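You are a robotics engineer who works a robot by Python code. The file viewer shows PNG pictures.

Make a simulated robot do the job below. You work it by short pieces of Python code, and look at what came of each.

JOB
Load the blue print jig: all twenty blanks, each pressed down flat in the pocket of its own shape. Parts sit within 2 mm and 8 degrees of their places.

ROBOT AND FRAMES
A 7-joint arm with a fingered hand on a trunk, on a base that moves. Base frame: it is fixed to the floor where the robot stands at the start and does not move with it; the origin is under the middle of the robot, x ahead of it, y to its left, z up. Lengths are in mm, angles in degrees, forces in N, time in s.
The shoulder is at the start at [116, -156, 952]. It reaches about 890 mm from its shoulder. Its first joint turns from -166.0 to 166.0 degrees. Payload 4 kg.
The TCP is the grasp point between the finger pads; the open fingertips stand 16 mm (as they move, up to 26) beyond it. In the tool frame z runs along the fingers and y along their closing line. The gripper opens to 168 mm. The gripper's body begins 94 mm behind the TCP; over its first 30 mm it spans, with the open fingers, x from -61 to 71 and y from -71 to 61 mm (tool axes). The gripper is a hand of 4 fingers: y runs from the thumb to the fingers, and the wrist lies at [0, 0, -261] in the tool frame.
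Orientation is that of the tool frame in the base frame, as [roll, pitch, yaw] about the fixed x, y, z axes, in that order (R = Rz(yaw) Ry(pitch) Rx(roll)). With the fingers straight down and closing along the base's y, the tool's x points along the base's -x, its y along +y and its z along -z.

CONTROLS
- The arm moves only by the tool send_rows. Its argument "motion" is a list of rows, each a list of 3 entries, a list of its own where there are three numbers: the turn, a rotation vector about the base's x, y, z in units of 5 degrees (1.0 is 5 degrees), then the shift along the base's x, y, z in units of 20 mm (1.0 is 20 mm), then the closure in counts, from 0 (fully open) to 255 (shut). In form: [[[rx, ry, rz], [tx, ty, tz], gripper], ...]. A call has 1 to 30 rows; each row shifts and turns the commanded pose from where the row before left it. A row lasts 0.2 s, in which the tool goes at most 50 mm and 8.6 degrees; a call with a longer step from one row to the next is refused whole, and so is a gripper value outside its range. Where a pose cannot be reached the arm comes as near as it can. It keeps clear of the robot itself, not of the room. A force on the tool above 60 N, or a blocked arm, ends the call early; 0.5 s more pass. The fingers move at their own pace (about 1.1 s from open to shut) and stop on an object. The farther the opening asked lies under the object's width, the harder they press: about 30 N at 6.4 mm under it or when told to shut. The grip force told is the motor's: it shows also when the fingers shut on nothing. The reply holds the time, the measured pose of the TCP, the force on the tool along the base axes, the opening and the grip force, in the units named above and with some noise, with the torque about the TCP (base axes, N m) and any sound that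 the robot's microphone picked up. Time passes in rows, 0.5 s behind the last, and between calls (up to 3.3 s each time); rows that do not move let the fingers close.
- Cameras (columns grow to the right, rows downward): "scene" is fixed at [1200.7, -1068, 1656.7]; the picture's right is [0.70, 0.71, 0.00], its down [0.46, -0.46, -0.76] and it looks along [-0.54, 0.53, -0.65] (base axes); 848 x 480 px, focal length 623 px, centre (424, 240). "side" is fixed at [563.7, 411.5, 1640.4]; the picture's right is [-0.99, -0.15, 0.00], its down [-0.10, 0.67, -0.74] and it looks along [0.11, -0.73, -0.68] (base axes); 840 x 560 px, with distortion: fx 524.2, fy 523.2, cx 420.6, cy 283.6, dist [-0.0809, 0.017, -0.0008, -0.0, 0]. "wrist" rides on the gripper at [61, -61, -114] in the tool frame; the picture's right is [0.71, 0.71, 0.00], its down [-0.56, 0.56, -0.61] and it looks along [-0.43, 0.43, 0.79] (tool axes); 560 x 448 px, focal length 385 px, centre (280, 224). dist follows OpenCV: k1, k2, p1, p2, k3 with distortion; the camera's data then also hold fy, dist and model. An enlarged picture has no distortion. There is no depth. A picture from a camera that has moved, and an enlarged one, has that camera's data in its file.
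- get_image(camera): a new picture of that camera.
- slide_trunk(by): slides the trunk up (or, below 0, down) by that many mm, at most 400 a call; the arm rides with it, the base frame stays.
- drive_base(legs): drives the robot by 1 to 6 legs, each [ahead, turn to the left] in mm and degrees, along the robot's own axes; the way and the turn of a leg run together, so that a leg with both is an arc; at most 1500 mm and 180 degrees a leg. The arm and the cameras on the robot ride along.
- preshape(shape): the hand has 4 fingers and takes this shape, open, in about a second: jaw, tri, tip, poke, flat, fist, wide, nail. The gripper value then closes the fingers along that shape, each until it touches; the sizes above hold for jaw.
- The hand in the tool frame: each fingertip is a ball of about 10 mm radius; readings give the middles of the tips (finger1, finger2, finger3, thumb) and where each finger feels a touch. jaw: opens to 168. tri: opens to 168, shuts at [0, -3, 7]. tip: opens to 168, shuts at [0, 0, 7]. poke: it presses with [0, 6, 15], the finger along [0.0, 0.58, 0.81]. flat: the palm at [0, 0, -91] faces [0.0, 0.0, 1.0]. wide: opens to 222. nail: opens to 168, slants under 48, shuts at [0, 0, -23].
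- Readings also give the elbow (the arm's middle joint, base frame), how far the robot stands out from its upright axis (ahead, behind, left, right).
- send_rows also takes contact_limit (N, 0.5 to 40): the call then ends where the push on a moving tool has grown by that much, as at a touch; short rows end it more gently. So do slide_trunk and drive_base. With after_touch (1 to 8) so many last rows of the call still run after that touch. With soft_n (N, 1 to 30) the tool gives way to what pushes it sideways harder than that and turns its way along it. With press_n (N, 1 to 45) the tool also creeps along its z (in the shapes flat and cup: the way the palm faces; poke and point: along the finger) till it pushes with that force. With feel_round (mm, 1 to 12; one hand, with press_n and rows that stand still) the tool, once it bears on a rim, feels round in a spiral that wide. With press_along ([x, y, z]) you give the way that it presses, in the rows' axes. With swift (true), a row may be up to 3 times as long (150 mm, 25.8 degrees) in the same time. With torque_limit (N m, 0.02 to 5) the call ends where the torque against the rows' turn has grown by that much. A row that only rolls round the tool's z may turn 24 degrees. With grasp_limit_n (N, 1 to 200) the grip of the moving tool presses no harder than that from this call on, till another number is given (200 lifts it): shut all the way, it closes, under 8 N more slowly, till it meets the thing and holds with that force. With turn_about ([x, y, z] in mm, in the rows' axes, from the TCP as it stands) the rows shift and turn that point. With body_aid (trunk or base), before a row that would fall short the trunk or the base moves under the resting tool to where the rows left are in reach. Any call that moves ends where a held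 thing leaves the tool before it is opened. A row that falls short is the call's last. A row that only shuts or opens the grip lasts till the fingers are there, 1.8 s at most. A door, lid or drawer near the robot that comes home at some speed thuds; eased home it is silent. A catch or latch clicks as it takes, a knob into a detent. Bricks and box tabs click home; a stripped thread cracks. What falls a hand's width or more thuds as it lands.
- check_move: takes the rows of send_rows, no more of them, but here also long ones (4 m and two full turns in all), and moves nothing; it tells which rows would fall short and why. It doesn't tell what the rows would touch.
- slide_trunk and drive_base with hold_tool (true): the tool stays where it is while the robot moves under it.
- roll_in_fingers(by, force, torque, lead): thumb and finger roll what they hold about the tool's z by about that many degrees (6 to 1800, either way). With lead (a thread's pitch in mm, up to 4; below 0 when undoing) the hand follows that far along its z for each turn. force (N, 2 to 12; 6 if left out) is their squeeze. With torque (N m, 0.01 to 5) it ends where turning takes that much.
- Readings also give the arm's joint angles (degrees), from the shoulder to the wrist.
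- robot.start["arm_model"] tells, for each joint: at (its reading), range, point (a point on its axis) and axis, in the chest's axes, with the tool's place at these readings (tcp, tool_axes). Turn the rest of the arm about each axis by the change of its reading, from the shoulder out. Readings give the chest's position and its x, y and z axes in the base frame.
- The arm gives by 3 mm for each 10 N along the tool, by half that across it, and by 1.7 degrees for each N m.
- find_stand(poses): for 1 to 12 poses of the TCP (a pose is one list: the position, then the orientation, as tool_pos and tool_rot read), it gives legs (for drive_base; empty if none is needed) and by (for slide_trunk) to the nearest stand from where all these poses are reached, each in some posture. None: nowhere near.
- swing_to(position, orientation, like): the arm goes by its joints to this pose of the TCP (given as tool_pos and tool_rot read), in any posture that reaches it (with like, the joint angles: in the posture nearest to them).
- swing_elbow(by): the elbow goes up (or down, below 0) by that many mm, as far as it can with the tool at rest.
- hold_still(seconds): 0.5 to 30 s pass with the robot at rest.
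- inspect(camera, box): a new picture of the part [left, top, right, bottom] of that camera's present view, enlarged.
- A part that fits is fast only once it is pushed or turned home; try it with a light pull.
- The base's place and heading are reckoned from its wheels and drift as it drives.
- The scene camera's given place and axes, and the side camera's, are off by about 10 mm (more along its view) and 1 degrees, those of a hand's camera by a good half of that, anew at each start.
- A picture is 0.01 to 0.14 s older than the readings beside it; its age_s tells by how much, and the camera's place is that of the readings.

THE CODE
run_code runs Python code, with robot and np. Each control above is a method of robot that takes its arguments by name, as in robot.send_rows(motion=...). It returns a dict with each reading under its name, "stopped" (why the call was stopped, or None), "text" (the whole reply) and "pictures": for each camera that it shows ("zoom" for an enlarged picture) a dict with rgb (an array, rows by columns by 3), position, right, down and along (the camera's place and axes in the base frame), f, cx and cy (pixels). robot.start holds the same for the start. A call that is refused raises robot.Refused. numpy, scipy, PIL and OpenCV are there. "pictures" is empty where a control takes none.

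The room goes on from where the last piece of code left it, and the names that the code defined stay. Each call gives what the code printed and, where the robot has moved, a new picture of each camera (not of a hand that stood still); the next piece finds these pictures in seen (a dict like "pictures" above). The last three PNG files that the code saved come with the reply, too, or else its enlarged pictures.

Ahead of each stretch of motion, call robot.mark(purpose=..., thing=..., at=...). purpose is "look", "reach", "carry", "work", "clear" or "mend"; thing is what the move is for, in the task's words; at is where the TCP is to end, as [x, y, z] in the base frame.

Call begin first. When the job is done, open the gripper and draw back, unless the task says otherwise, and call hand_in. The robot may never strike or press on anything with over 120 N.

Request:
begin()

```text
The code runs in /workdir/runs/start0.
time_s: 0.0
tool_pos: [270.4, -275.0, 1057.3]
tool_rot: [179.9, 0.0, -180.0]
force: [-0.5, 0.0, 0.2]
wrist_torque: [0.01, -0.01, 0.0]
grip_width: 167.8
grasp_force: 0.0
shape: jaw
fingertips: [[93.2, -0.1, 6.7], [0.0, 92.8, 7.1], [-93.4, 0.0, 6.4], [-0.1, -93.2, 7.3]]
joint angles: [70.3, -22.0, -26.9, 116.9, -28.8, 90.0, -109.5]
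elbow: [57.4, -91.7, 1282.1]
trunk travel left (down, up): [-516.0, 74.0]
robot x, y, heading: [-0.9, -3.0, 0.1]
stands out: [375.0, 255.0, 267.0, 380.0]
chest position: [-1.0, 0.3, 1031.1]
chest axes: [[1.0, 0.0, 0.0], [0.0, 1.0, 0.0], [0.0, 0.0, 1.0]]
at 0 s; pictures: scene, wrist, side
```

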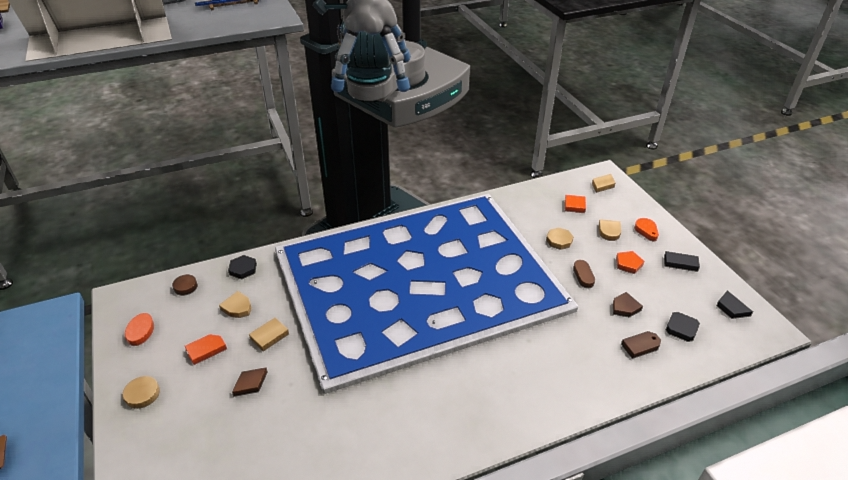

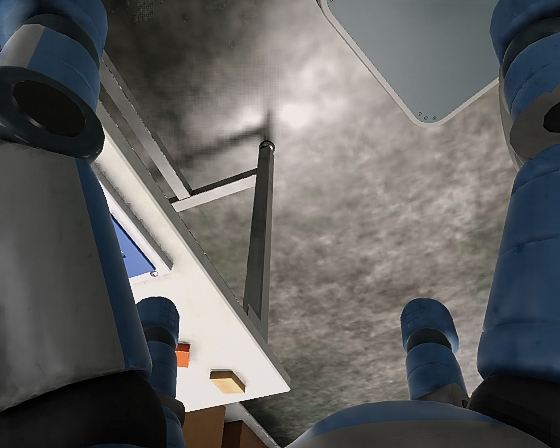

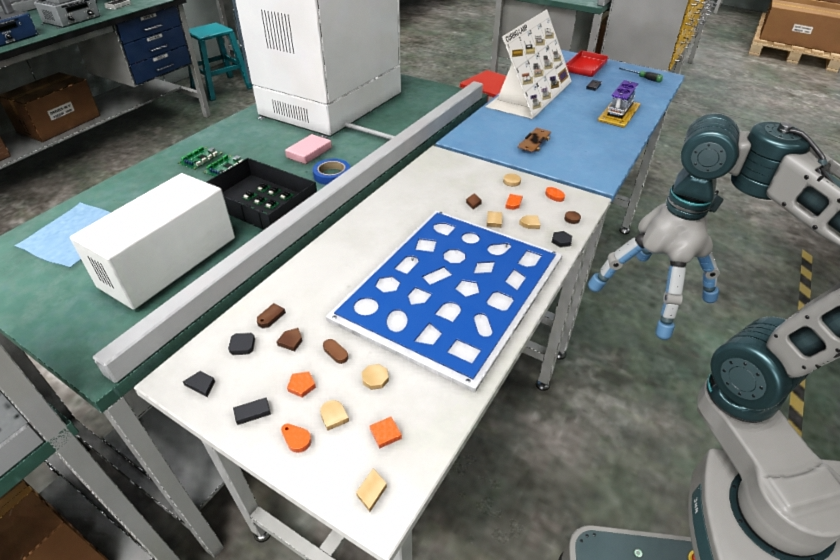

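```python
import json
s=robot.start
for k,v in s.items():
    if k=='pictures':
        for c,p in v.items():
            print(c,{kk:(vv if kk!='rgb' else vv.shape) for kk,vv in p.items()})
    else: print(k,v)
print([m for m in dir(robot) if not m.startswith('_')])
r=robot.inspect(camera='scene',box=[260,180,590,400])
print({kk:(vv if kk!='rgb' else vv.shape) for kk,vv in r['pictures']['zoom'].items()})
print(r['text'])
r=robot.inspect(camera='side',box=[320,200,570,395])
print({kk:(vv if kk!='rgb' else vv.shape) for kk,vv in r['pictures']['zoom'].items()})
```

```text
stopped None
text time_s: 0.0
tool_pos: [270.4, -275.0, 1057.3]
tool_rot: [179.9, 0.0, -180.0]
force: [-0.5, 0.0, 0.2]
wrist_torque: [0.01, -0.01, 0.0]
grip_width: 167.8
grasp_force: 0.0
shape: jaw
fingertips: [[93.2, -0.1, 6.7], [0.0, 92.8, 7.1], [-93.4, 0.0, 6.4], [-0.1, -93.2, 7.3]]
joint angles: [70.3, -22.0, -26.9, 116.9, -28.8, 90.0, -109.5]
elbow: [57.4, -91.7, 1282.1]
trunk travel left (down, up): [-516.0, 74.0]
robot x, y, heading: [-0.9, -3.0, 0.1]
stands out: [375.0, 255.0, 267.0, 380.0]
chest position: [-1.0, 0.3, 1031.1]
chest axes: [[1.0, 0.0, 0.0], [0.0, 1.0, 0.0], [0.0, 0.0, 1.0]]
time_s 0.0
tool_pos [270.4, -275.0, 1057.3]
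tool_rot [179.9, 0.0, -180.0]
force [-0.5, 0.0, 0.2]
wrist_torque [0.01, -0.01, 0.0]
grip_width 167.8
grasp_force 0.0
shape jaw
fingertips [[93.2, -0.1, 6.7], [0.0, 92.8, 7.1], [-93.4, 0.0, 6.4], [-0.1, -93.2, 7.3]]
joint angles [70.3, -22.0, -26.9, 116.9, -28.8, 90.0, -109.5]
elbow [57.4, -91.7, 1282.1]
trunk travel left (down, up) [-516.0, 74.0]
robot x, y, heading [-0.9, -3.0, 0.1]
stands out [375.0, 255.0, 267.0, 380.0]
chest position [-1.0, 0.3, 1031.1]
chest axes [[1.0, 0.0, 0.0], [0.0, 1.0, 0.0], [0.0, 0.0, 1.0]]
scene {'position': array([ 1200.7, -1068. ,  1656.7]), 'right': array([0.7035, 0.7107, 0.    ]), 'down': array([ 0.4639, -0.4593, -0.7575]), 'along': array([-0.5383,  0.5329, -0.6528]), 'f': 623.4, 'cx': 424.0, 'cy': 240.0, 'age_s': 0.028, 'rgb': (480, 848, 3)}
wrist {'position': array([ 209.9, -333.3, 1170.9]), 'right': array([-7.076e-01,  7.067e-01,  7.000e-04]), 'down': array([0.5575, 0.5576, 0.6151]), 'along': array([ 0.4343,  0.4356, -0.7885]), 'f': 384.6, 'cx': 280.0, 'cy': 224.0, 'age_s': 0.033, 'rgb': (448, 560, 3)}
side {'position': array([ 563.7,  411.5, 1640.4]), 'right': array([-0.989 , -0.1478,  0.    ]), 'down': array([-0.1001,  0.67  , -0.7356]), 'along': array([ 0.1087, -0.7275, -0.6775]), 'f': 524.2, 'cx': 420.6, 'cy': 283.6, 'fy': 523.2, 'dist': array([-0.0809,  0.017 , -0.0008, -0.    ,  0.    ]), 'model': 'radial', 'age_s': 0.046, 'rgb': (560, 840, 3)}
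arm_model {'at': [70.28, -22.0, -26.91, 116.91, -28.78, 90.0, -109.49], 'range': [[-164.0, 164.0], [-135.0, 135.0], [-84.0, 118.0], [2.0, 147.0], [-84.0, 84.0], [-115.0, 115.0], [-172.0, 172.0]], 'point': [[60.0, 0.0, -159.7], [116.0, -156.2, -79.7], [116.0, -156.2, 0.1], [58.4, -91.6, 250.2], [199.2, -249.4, 286.2], [269.8, -274.4, 286.2], [269.8, -274.4, 216.2]], 'axis': [[0.0, 0.0, -1.0], [0.0, 0.0, -1.0], [0.7464, 0.6655, 0.0], [0.7464, 0.6655, 0.0], [0.0, -0.0001, -1.0], [0.3337, 0.9427, -0.0001], [0.0, -0.0001, -1.0]], 'slides': [False, False, False, False, False, False, False], 'tcp': [269.8, -274.4, 25.4], 'tool_axes': [[-1.0, 0.0001, 0.0], [0.0001, 1.0, -0.0001], [0.0, -0.0001, -1.0]]}
['Refused', 'start']
{'position': array([ 1200.7, -1068. ,  1656.7]), 'right': array([0.7035, 0.7107, 0.    ]), 'down': array([ 0.4639, -0.4593, -0.7575]), 'along': array([-0.5383,  0.5329, -0.6528]), 'f': 1360.1, 'cx': 421.8, 'cy': 130.9, 'age_s': 0.028, 'rgb': (480, 848, 3)}
2.18 times; it has an f, cx and cy of its own
{'position': array([ 563.7,  411.5, 1640.4]), 'right': array([-0.989 , -0.1478,  0.    ]), 'down': array([-0.1001,  0.67  , -0.7356]), 'along': array([ 0.1087, -0.7275, -0.6775]), 'f': 1499.5, 'cx': 348.8, 'cy': 241.4, 'age_s': 0.046, 'rgb': (564, 840, 3)}
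at 0 s; pictures: 002_zoom.png, 003_zoom.png
```

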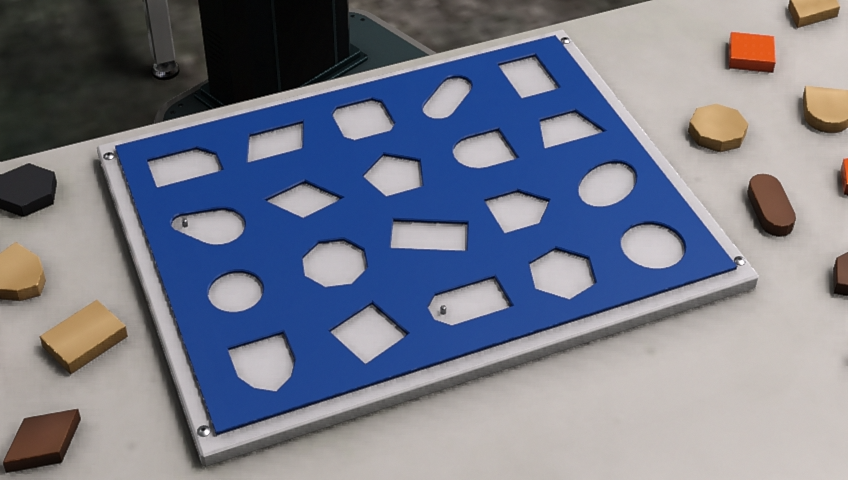

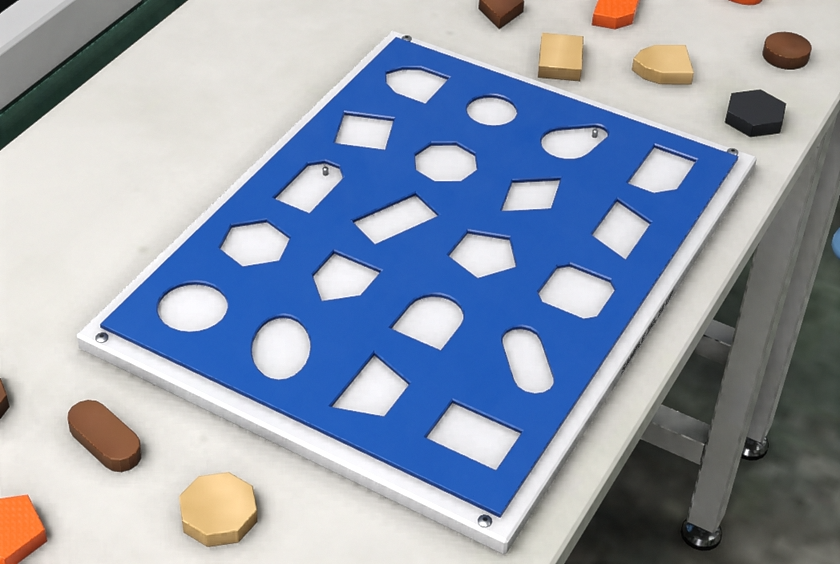

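```python
import cv2, os
from PIL import Image
print(os.getcwd(), os.listdir('.'))
r1=robot.inspect(camera='scene',box=[90,240,310,420])
r2=robot.inspect(camera='scene',box=[520,160,780,370])
r3=robot.inspect(camera='side',box=[170,290,430,520])
for r in (r1,r2,r3): print(r['text'],{kk:(vv if kk!='rgb' else vv.shape) for kk,vv in r['pictures']['zoom'].items() if kk in('f','cx','cy','rgb')})
```

```text
/workdir/runs/start0 ['now.json', '.link', '.new', '.mark', '.shown', 'printed.txt', 'pics']
2.67 times; it has an f, cx and cy of its own {'f': 1662.3, 'cx': 1021.3, 'cy': 0.0, 'rgb': (480, 848, 3)}
2.29 times; it has an f, cx and cy of its own {'f': 1424.8, 'cx': -92.6, 'cy': 182.9, 'rgb': (480, 848, 3)}
2.36 times; it has an f, cx and cy of its own {'f': 1236.8, 'cx': 714.9, 'cy': -15.2, 'rgb': (564, 840, 3)}
at 0 s; pictures: 004_zoom.png, 005_zoom.png, 006_zoom.png
```

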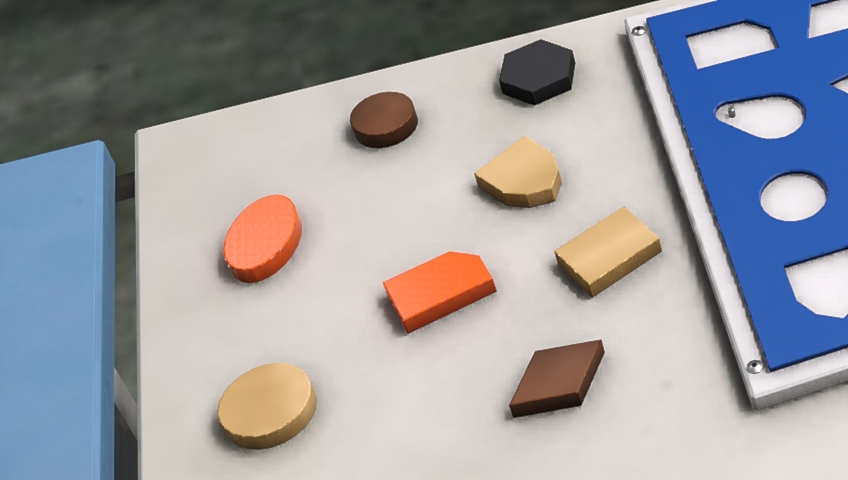

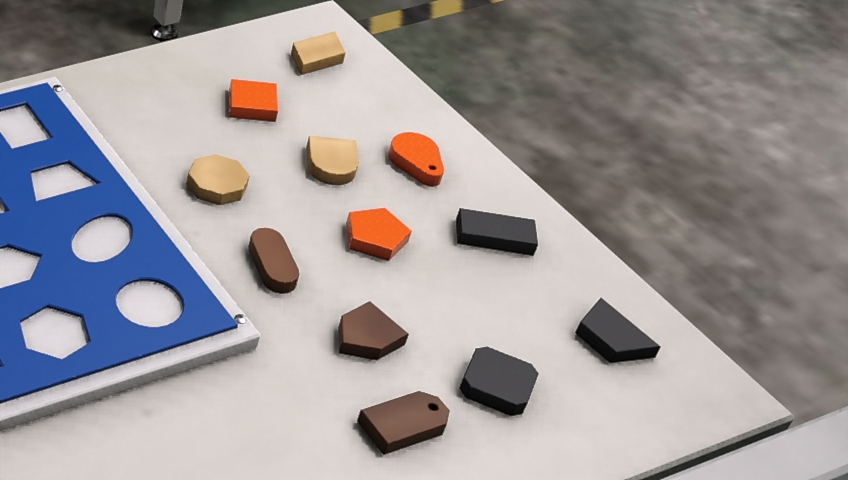

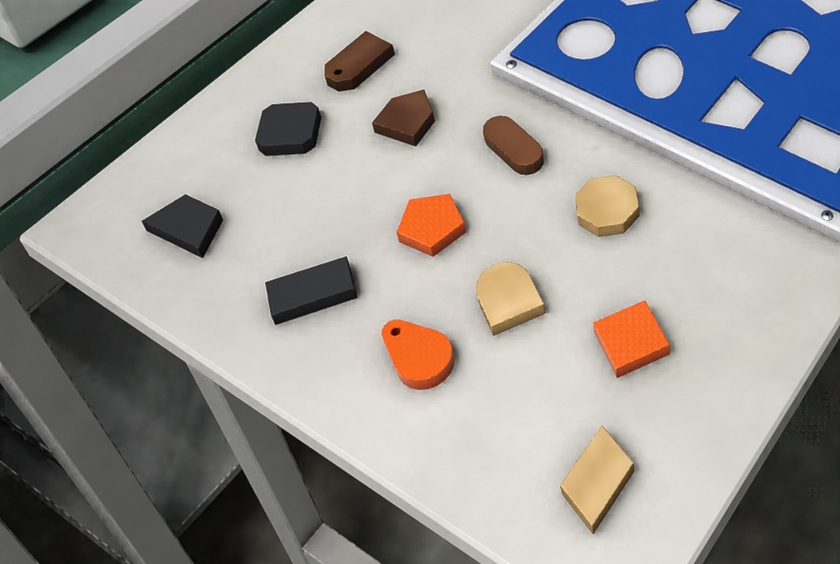

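```python
os.makedirs('w',exist_ok=True)
def camR(p): 
    R=np.array([p['right'],p['down'],p['along']],float)
    u,s_,vt=np.linalg.svd(R); return u@vt
def ray(p,uv):
    uv=np.atleast_2d(np.array(uv,float))
    x=(uv[:,0]-p['cx'])/p['f']; y=(uv[:,1]-p['cy'])/p.get('fy',p['f'])
    if p.get('dist') is not None:
        K=np.array([[p['f'],0,p['cx']],[0,p['fy'],p['cy']],[0,0,1]])
        n=cv2.undistortPoints(uv[:,None,:],K,np.array(p['dist'],float))[:,0]; x,y=n[:,0],n[:,1]
    d=np.stack([x,y,np.ones_like(x)],1)@camR(p)
    return d/np.linalg.norm(d,axis=1)[:,None]
def onz(p,uv,z):
    d=ray(p,uv); o=np.array(p['position'],float)
    return o+d*((z-o[2])/d[:,2])[:,None]
def tri(pa,a,pb,b):
    da=ray(pa,a)[0]; db=ray(pb,b)[0]; oa=np.array(pa['position']); ob=np.array(pb['position'])
    t=np.linalg.lstsq(np.stack([da,-db],1),ob-oa,rcond=None)[0]
    A=oa+t[0]*da; B=ob+t[1]*db
    return (A+B)/2, A-B
zs=robot.inspect(camera='scene',box=[260,180,590,400])['pictures']['zoom']
zd=robot.inspect(camera='side',box=[320,200,570,395])['pictures']['zoom']
prs=[((109,156),(733,152)),((566,41),(485,520)),((739,261),(101,337)),((204,431),(407,39)),((185,220),(595,130)),((443,307),(325,169))]
for a,b in prs:
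    print(np.round(tri(zs,a,zd,b),1).tolist())
```

```text
[[374.1, -624.9, 838.7], [-23.9, -10.8, 19.0]]
[[550.0, -203.2, 841.7], [-27.9, -12.6, 9.5]]
[[843.6, -325.1, 840.1], [-28.0, -12.7, 1.3]]
[[668.7, -747.2, 837.1], [-24.7, -11.1, 12.2]]
[[491.6, -628.6, 844.7], [-24.8, -11.2, 16.2]]
[[711.3, -540.2, 843.7], [-27.4, -12.4, 9.1]]
at 0 s; pictures: 007_zoom.png, 008_zoom.png
```

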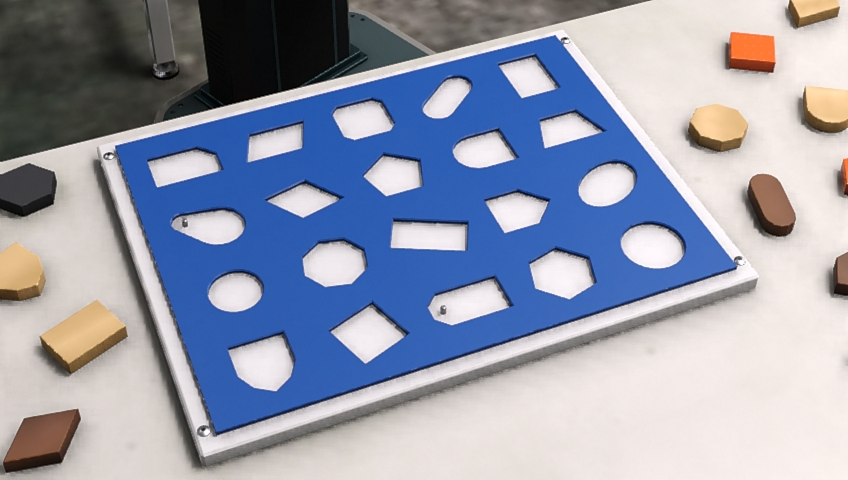

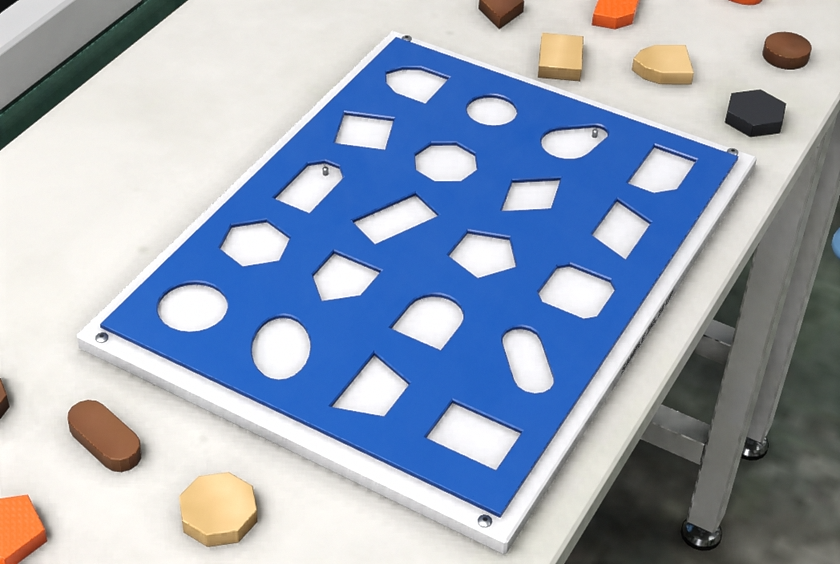

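```python
def zoom(cam,box):
    return robot.inspect(camera=cam,box=[float(b) for b in box])['pictures']['zoom']
def mosaic(cam,box,S=6,base=None):
    # returns an undistorted pinhole picture with f*S
    p0=base or robot.start['pictures'][cam]
    H0,W0=p0['rgb'].shape[:2]
    tw,th=W0/S,H0/S
    l,t,r,b=box
    F=p0['f']*S
    Wm,Hm=int((r-l)*S),int((b-t)*S)
    cx=(p0['cx']-l)*S; cy=(p0['cy']-t)*S
    acc=np.zeros((Hm,Wm,3),np.float32); wt=np.zeros((Hm,Wm),np.float32)
    nx=max(1,int(np.ceil((r-l-tw)/(tw*0.85)))+1); ny=max(1,int(np.ceil((b-t-th)/(th*0.85)))+1)
    for x in np.linspace(l,r-tw,nx):
        for y in np.linspace(t,b-th,ny):
            z=zoom(cam,[x,y,x+tw,y+th])
            k=F/z['f']
            M=np.array([[k,0,cx-k*z['cx']],[0,k,cy-k*z['cy']]])
            h,w=z['rgb'].shape[:2]
            ww=np.minimum.outer(np.minimum(np.arange(h)+1,h-np.arange(h)),np.minimum(np.arange(w)+1,w-np.arange(w))).astype(np.float32).clip(0,30)
            acc+=cv2.warpAffine(z['rgb'].astype(np.float32)*ww[...,None],M,(Wm,Hm),flags=cv2.INTER_LINEAR)
            wt+=cv2.warpAffine(ww,M,(Wm,Hm),flags=cv2.INTER_LINEAR)
    img=(acc/np.maximum(wt,1e-6)[...,None]).clip(0,255).astype(np.uint8)
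    return dict(rgb=img,position=z['position'],right=z['right'],down=z['down'],along=z['along'],f=F,cx=cx,cy=cy)
import time
t0=time.time()
z=zoom('scene',[300,200,441.33,280]); print({k:v for k,v in z.items() if k!='rgb'},time.time()-t0)
z=zoom('side',[300,200,440,293.33]); print({k:v for k,v in z.items() if k!='rgb'},z['rgb'].shape,time.time()-t0)
```

```text
{'position': array([ 1200.7, -1068. ,  1656.7]), 'right': array([0.7035, 0.7107, 0.    ]), 'down': array([ 0.4639, -0.4593, -0.7575]), 'along': array([-0.5383,  0.5329, -0.6528]), 'f': 3740.2, 'cx': 744.1, 'cy': 240.0, 'age_s': 0.028} 1.9008831977844238
{'position': array([ 563.7,  411.5, 1640.4]), 'right': array([-0.989 , -0.1478,  0.    ]), 'down': array([-0.1001,  0.67  , -0.7356]), 'along': array([ 0.1087, -0.7275, -0.6775]), 'f': 3126.5, 'cx': 723.8, 'cy': 504.0, 'age_s': 0.046} (564, 840, 3) 4.590055465698242
at 0 s; pictures: 009_zoom.png, 010_zoom.png
```

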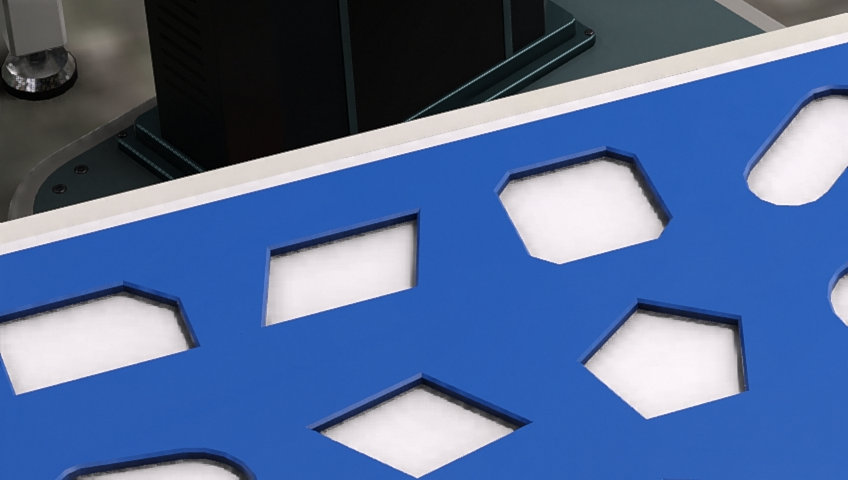

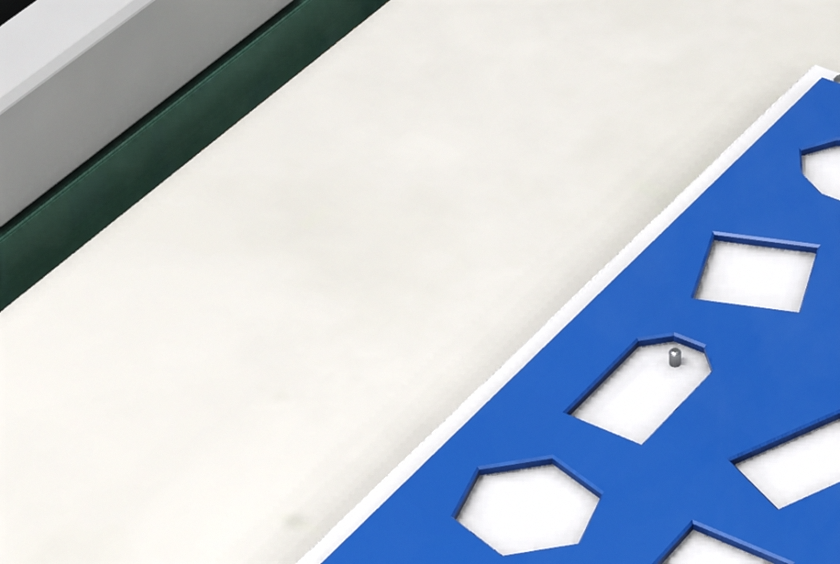

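```python
import pickle
t0=time.time()
MS=mosaic('scene',[85,150,820,430])
print(time.time()-t0)
Image.fromarray(MS['rgb']).save('w/MS.jpg',quality=95)
pickle.dump(MS,open('w/MS.pkl','wb'))
Image.fromarray(MS['rgb']).resize((1470,560)).save('ms_small.png')
```

```text
55.42591977119446
at 0 s; pictures: ms_small.png
```

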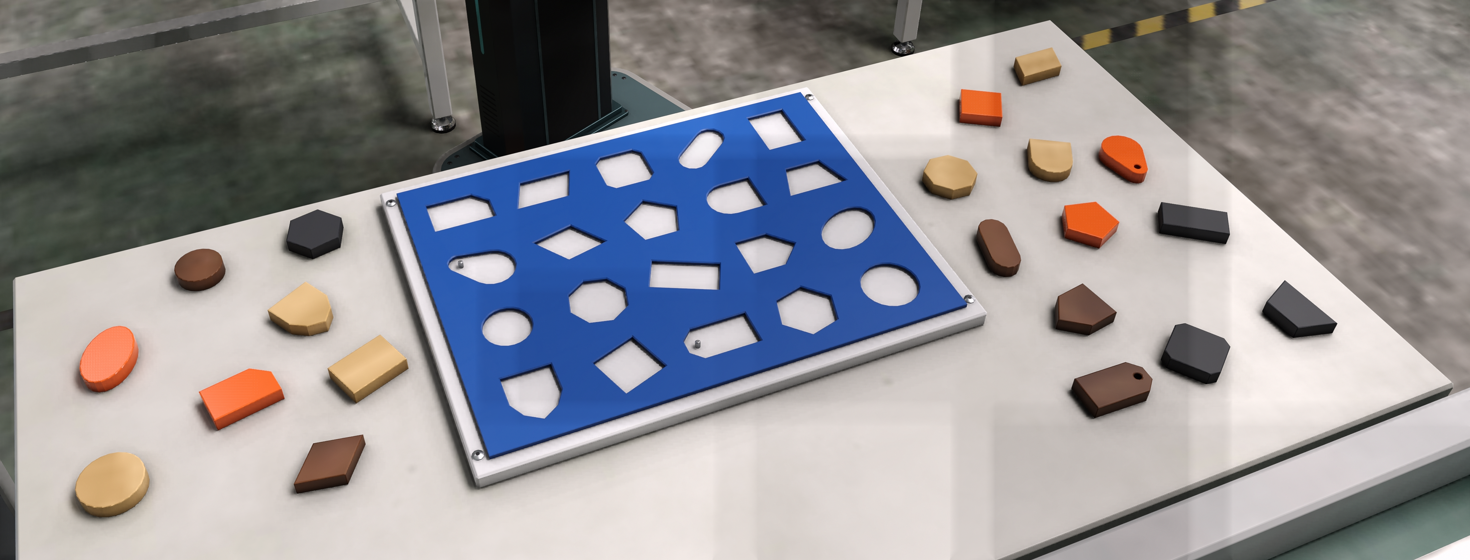

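```python
t0=time.time()
MD=mosaic('side',[125,135,625,560])
print(time.time()-t0)
pickle.dump(MD,open('w/MD.pkl','wb'))
Image.fromarray(MD['rgb']).resize((1000,850)).save('md_small.png')
```

```text
98.21463775634766
at 0 s; pictures: md_small.png
```

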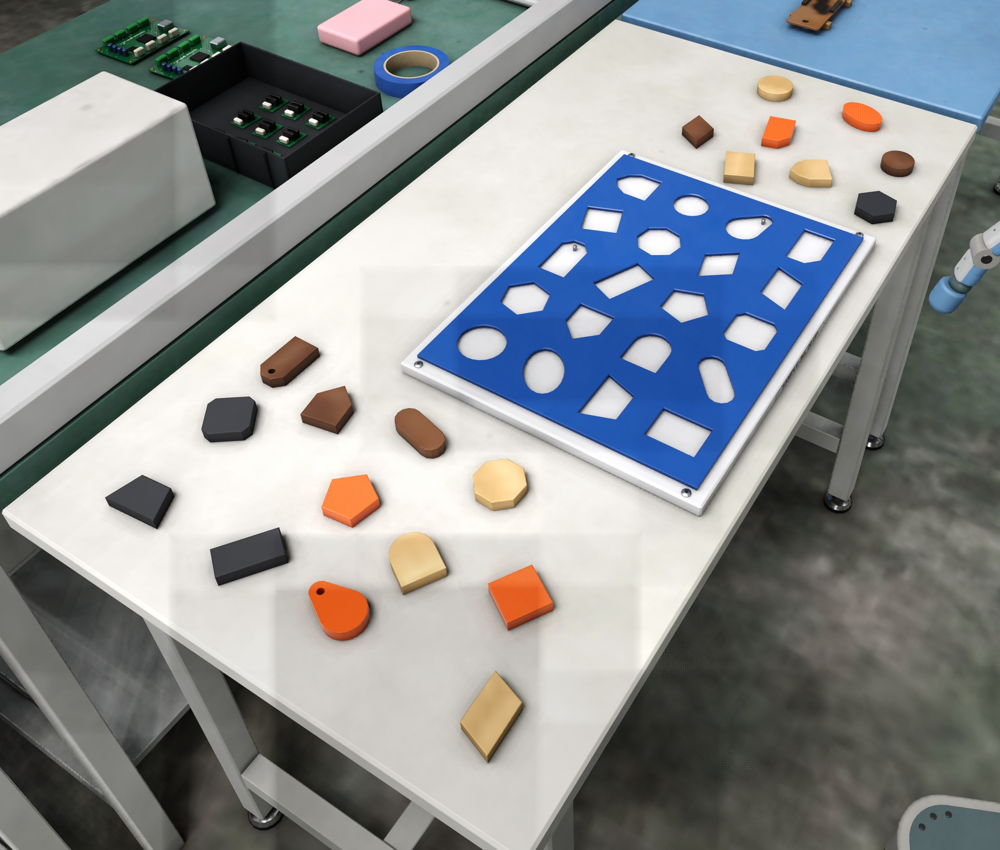

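```python
from scipy.spatial.transform import Rotation as Rot
from scipy.optimize import least_squares
def proj(p,X):
    X=np.asarray(X,float); c=(X-np.array(p['position']))@camR(p).T
    x=c[...,0]/c[...,2]; y=c[...,1]/c[...,2]
    if p.get('dist') is not None:
        k1,k2,p1,p2,k3=p['dist']; r2=x*x+y*y; g=1+k1*r2+k2*r2*r2+k3*r2**3
        x,y=x*g+2*p1*x*y+p2*(r2+2*x*x), y*g+p1*(r2+2*y*y)+2*p2*x*y
    return np.stack([p['f']*x+p['cx'],p.get('fy',p['f'])*y+p['cy']],-1)
def ortho(p,c,z,w,h,res,ang=0):
    # picture: right = -y' , up = +x' (seen from the robot), frame turned by ang
    a=np.radians(ang); ex=np.array([np.cos(a),np.sin(a)]); ey=np.array([-np.sin(a),np.cos(a)])
    W,H=int(w*res),int(h*res)
    u,v=np.meshgrid((np.arange(W)+.5-W/2)/res,(np.arange(H)+.5-H/2)/res)
    XY=np.array(c[:2])+(-u)[...,None]*ey+(-v)[...,None]*ex
    X=np.concatenate([XY,np.full((H,W,1),z)],-1)
    uv=(proj(p,X)-0.5).astype(np.float32)
    img=cv2.remap(p['rgb'],uv[...,0],uv[...,1],cv2.INTER_CUBIC)
    def back(px):
        px=np.asarray(px,float)
        uu=(px[...,0]+.5-W/2)/res; vv=(px[...,1]+.5-H/2)/res
        return np.array(c[:2])+(-uu)[...,None]*ey+(-vv)[...,None]*ex
    def fwd(xy):
        d=np.asarray(xy,float)[...,:2]-np.array(c[:2])
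        return np.stack([-(d@ey)*res+W/2-.5,-(d@ex)*res+H/2-.5],-1)
    return img,back,fwd
a,_,_=ortho(MS,[620,-480],843,1250,560,1.2,-22.6)
b,_,_=ortho(MD,[620,-480],843,1250,560,1.2,-22.6)
Image.fromarray(np.vstack([a,b])).save('o1.png')
```

```text
at 0 s; pictures: o1.png
```

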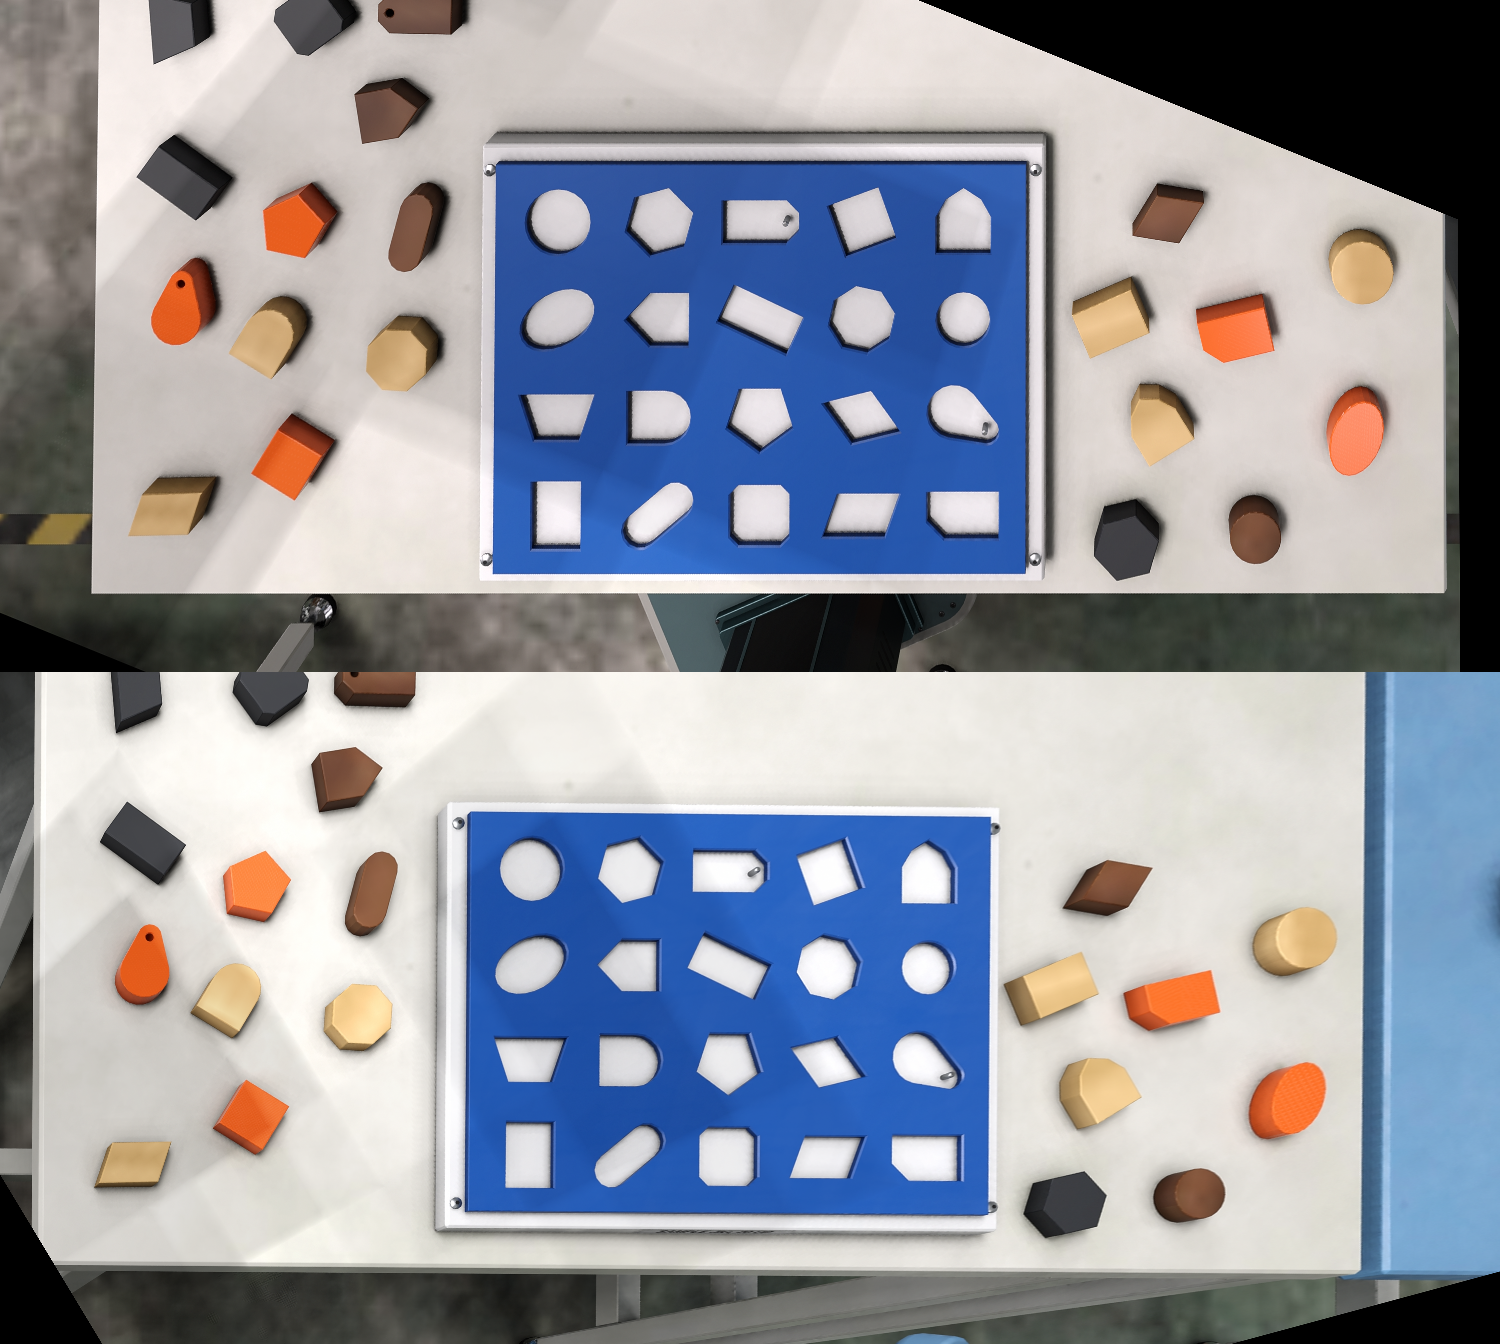

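```python
a,backA,fwdA=ortho(MS,[597,-482],843,500,400,3.2,-22.6)
b,backB,fwdB=ortho(MD,[622,-458],843,500,400,3.2,-22.6)
Image.fromarray(a).save('oa.png');Image.fromarray(b).save('ob.png')
```

```text
at 0 s; pictures: oa.png, ob.png
```

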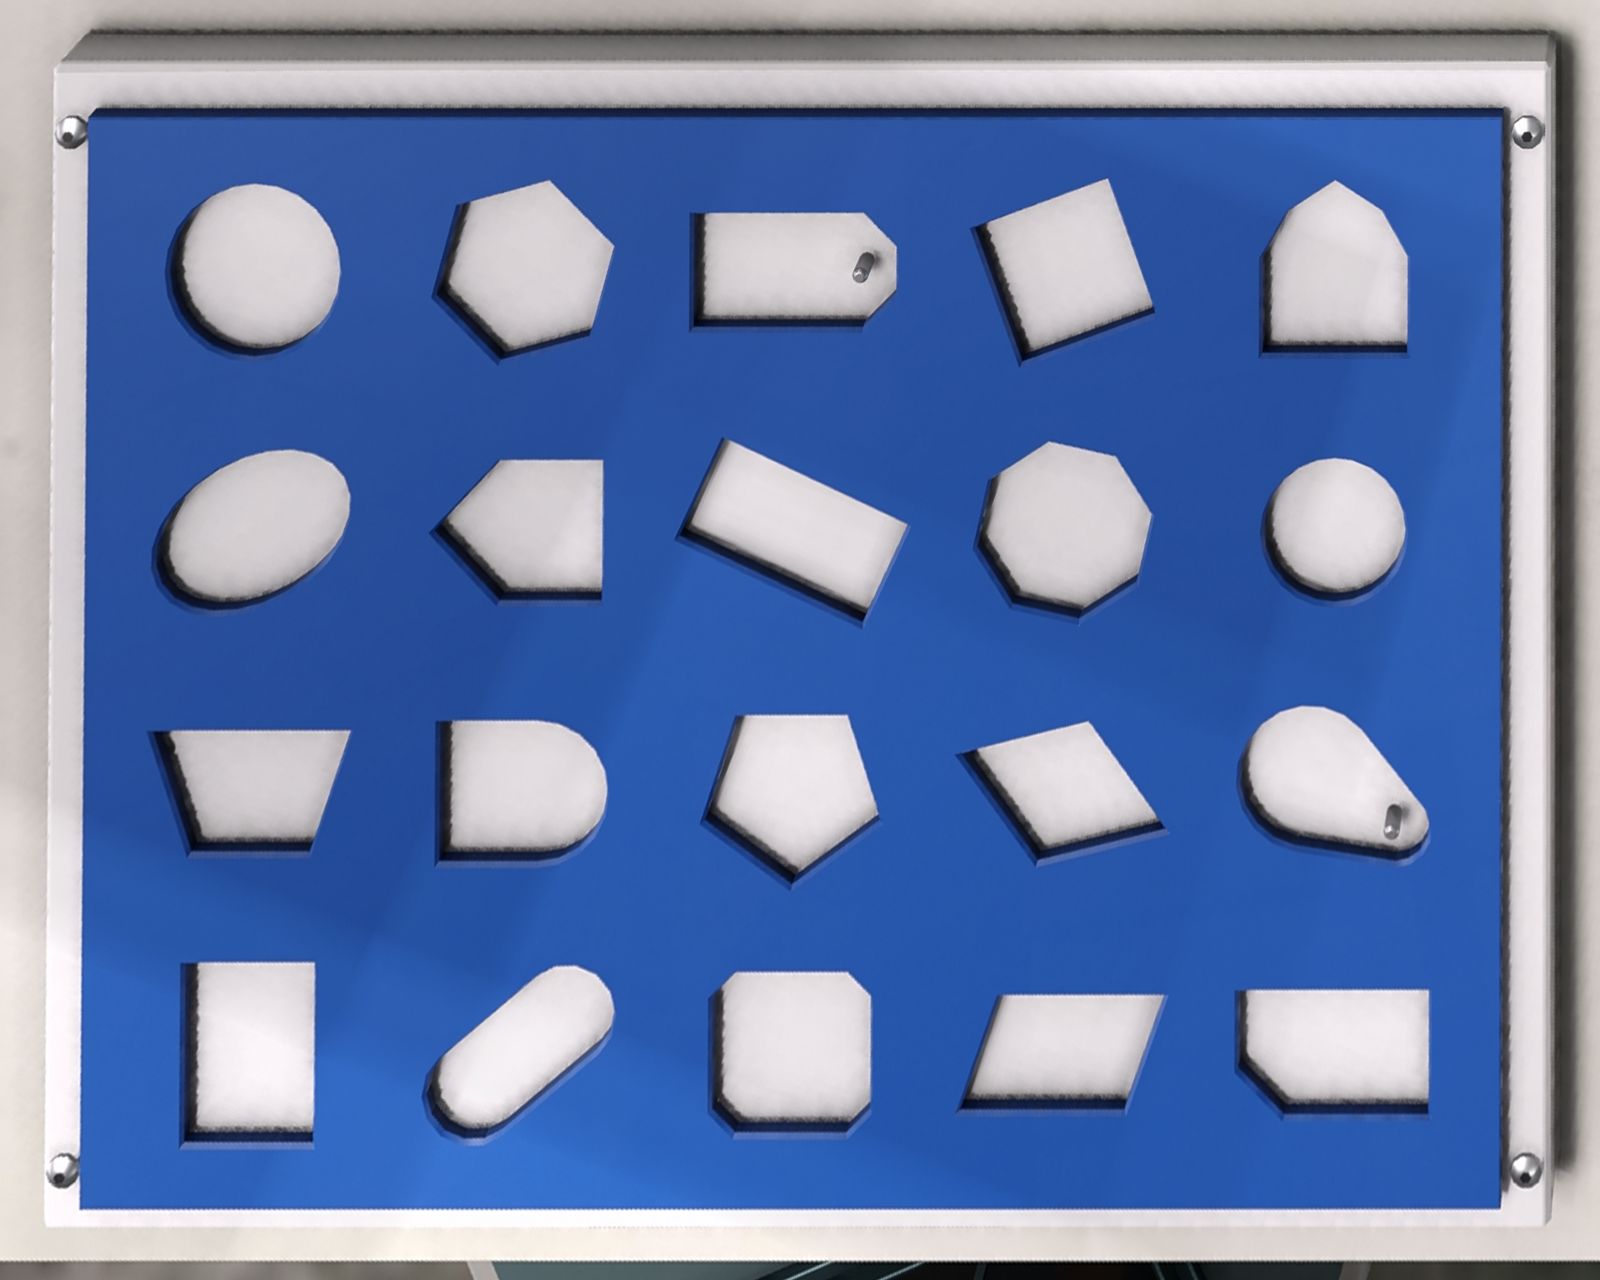

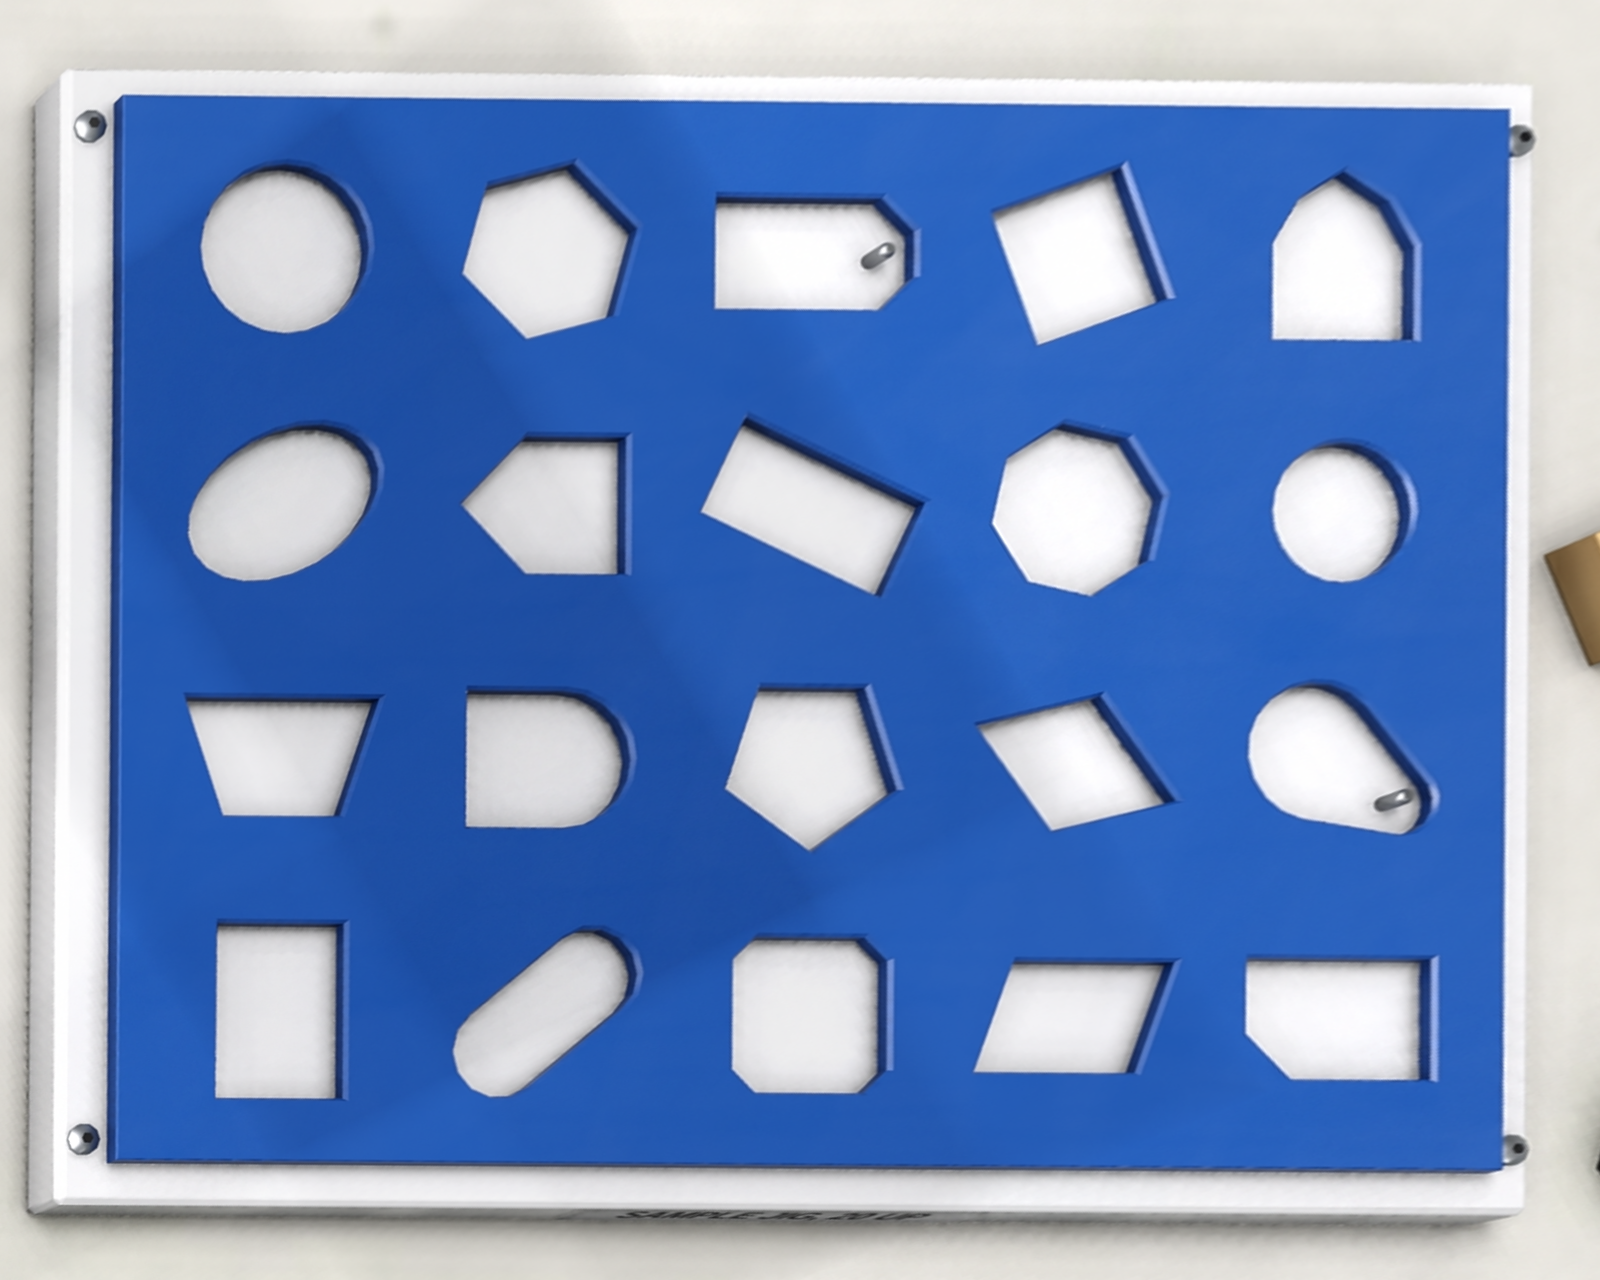

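```python
cA=[(89,117),(1503,116),(1500,1208),(80,1209),(690,213),(689,332),(148,731),(350,731),(312,857),(186,857),(436,720),(435,867),(180,963),(315,962),(314,1148),(179,1149),(1235,989),(1429,989),(1428,1118),(1335,180),(1259,358),(1408,358),(1108,179),(1156,313),(1021,366),(970,228),(603,460),(602,606),(429,533)]
cB=[(124,96),(1510,110),(1502,1168),(114,1160),(716,192),(715,309),(184,693),(385,694),(345,817),(223,815),(467,686),(466,828),(217,920),(349,921),(348,1100),(216,1098),(1246,955),(1439,956),(1438,1081),(1346,168),(1272,339),(1421,341),(1128,161),(1176,297),(1038,345),(992,211),(633,433),(631,574),(461,504)]
def z3(xy,z): 
    xy=np.asarray(xy,float); return np.concatenate([xy,np.full(xy.shape[:-1]+(1,),z)],-1)
uvA=proj(MS,z3(backA(np.array(cA)),843)); uvB=proj(MD,z3(backB(np.array(cB)),843))
def adj(p,d):
    q=dict(p); R=camR(p)@Rot.from_rotvec(np.radians(d[3:6])).as_matrix().T
    q['right'],q['down'],q['along']=R; q['position']=np.array(p['position'])+d[:3]; return q
def res(x):
    A=adj(MS,x[:6]);B=adj(MD,x[6:12]); z=x[12]
    r=(onz(A,uvA,z)-onz(B,uvB,z))[:,:2].ravel()/0.4
    return np.concatenate([r,x[:3]/7,x[3:6]/0.6,x[6:9]/7,x[9:12]/0.6])
s=least_squares(res,np.r_[np.zeros(12),843]); print(np.round(s.x,2)); print(np.round(res(s.x)[:-12].reshape(-1,2)*0.4,2).tolist())
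x_init=s.x.copy()
A=adj(MS,s.x[:6]);B=adj(MD,s.x[6:12])
P=onz(A,uvA,s.x[12]); print(P[:4], [np.linalg.norm(P[i]-P[(i+1)%4]) for i in range(4)], np.degrees(np.arctan2(*(P[0]-P[3])[1::-1])),np.degrees(np.arctan2(*(P[1]-P[2])[1::-1])))
z1=zoom('scene',[240,0,560,240]); z2=zoom('side',[540,100,840,560])
```

```text
[ 2.5900e+00  4.3800e+00  3.0000e-02 -7.0000e-02 -5.5000e-01 -6.7000e-01
 -2.5900e+00 -4.3800e+00 -3.0000e-02 -4.3000e-01 -4.0000e-02 -1.8000e-01
  8.4849e+02]
[[0.66, -1.14], [0.48, -0.85], [-0.42, -1.04], [0.03, -1.24], [-0.44, -0.13], [-0.15, -0.2], [-0.09, -0.13], [-0.02, 0.73], [-0.18, -0.1], [-0.23, 0.51], [0.25, -0.2], [-0.08, -0.03], [0.26, 0.27], [0.44, 0.02], [-0.14, 0.29], [-0.64, 0.67], [0.16, -0.8], [0.48, 0.44], [0.5, 0.55], [-0.22, -0.53], [-0.57, -0.16], [0.0, 0.85], [-0.8, 0.98], [0.8, 0.78], [-0.56, -0.68], [0.17, 0.24], [0.16, 0.51], [-0.32, 0.42], [0.45, -0.04]]
[[ 856.32058978 -340.94908808  848.49119323]
 [ 684.83127076 -742.56241165  848.49119323]
 [ 379.13499127 -610.44064942  848.49119323]
 [ 550.25744916 -208.49966467  848.49119323]] [np.float64(436.6942273593074), np.float64(333.026088083052), np.float64(436.85174924281154), np.float64(333.49287219747856)] -23.400642603491725 -23.37397390183739
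at 0 s; pictures: 065_zoom.png, 066_zoom.png
```

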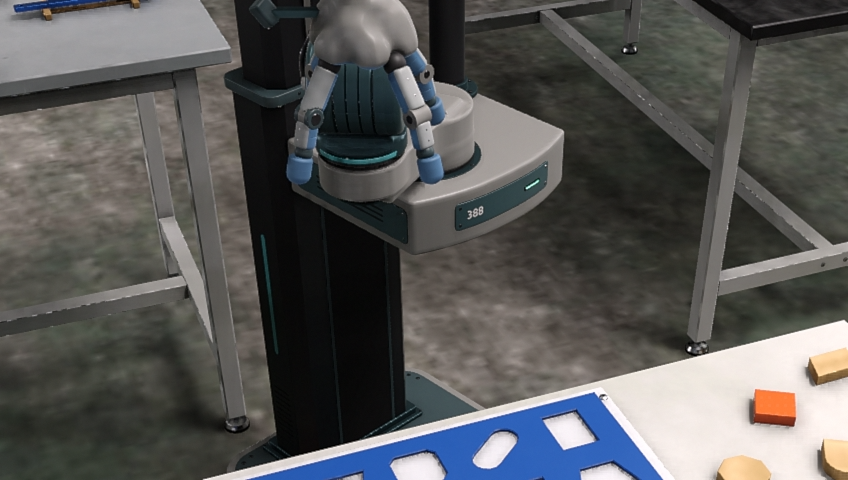

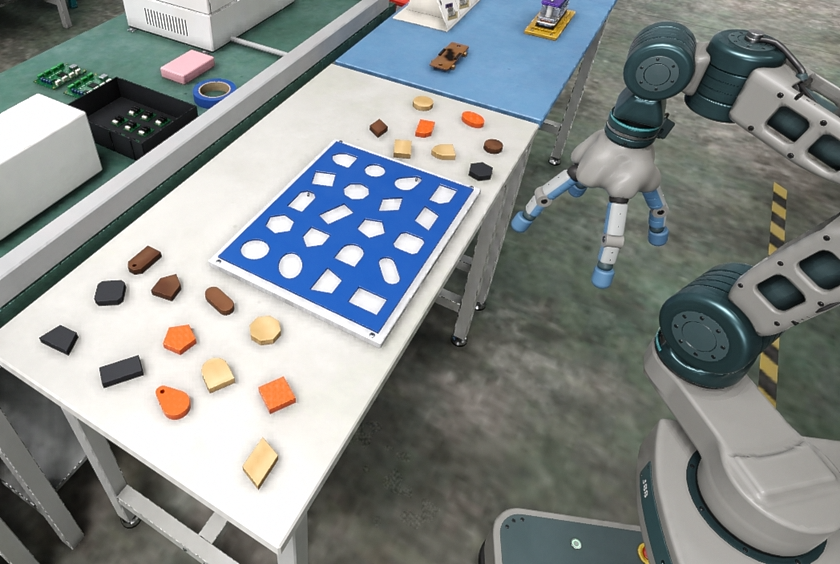

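```python
def crop(p,X,w,h,k=3):
    u,v=proj(p,X); l,t=int(u-w/2),int(v-h/2)
    im=np.zeros((h,w,3),np.uint8); H,W=p['rgb'].shape[:2]
    a0,a1,b0,b1=max(0,t),min(H,t+h),max(0,l),min(W,l+w)
    if a1>a0 and b1>b0: im[a0-t:a1-t,b0-l:b1-l]=p['rgb'][a0:a1,b0:b1]
    return cv2.resize(im,None,fx=k,fy=k,interpolation=cv2.INTER_CUBIC)
zt=s.x[12]
def pa(u,v): return onz(A,proj(MS,z3(backA(np.array([[u,v]])),843)),zt)[0]
ims=[[crop(c,pa(*q),260,190,3) for c in (A,B)] for q in [(795,270),(250,1055)]]
Image.fromarray(np.vstack([np.hstack(r) for r in ims])).save('c1.png')
oA,bkA,fwA=ortho(A,[690,-480],zt-8,1250,640,1.3,-23.4)
oB,bkB,fwB=ortho(B,[690,-480],zt-8,1250,640,1.3,-23.4)
Image.fromarray(np.vstack([oA,oB])).save('o1.png')
```

```text
at 0 s; pictures: c1.png, o1.png
```

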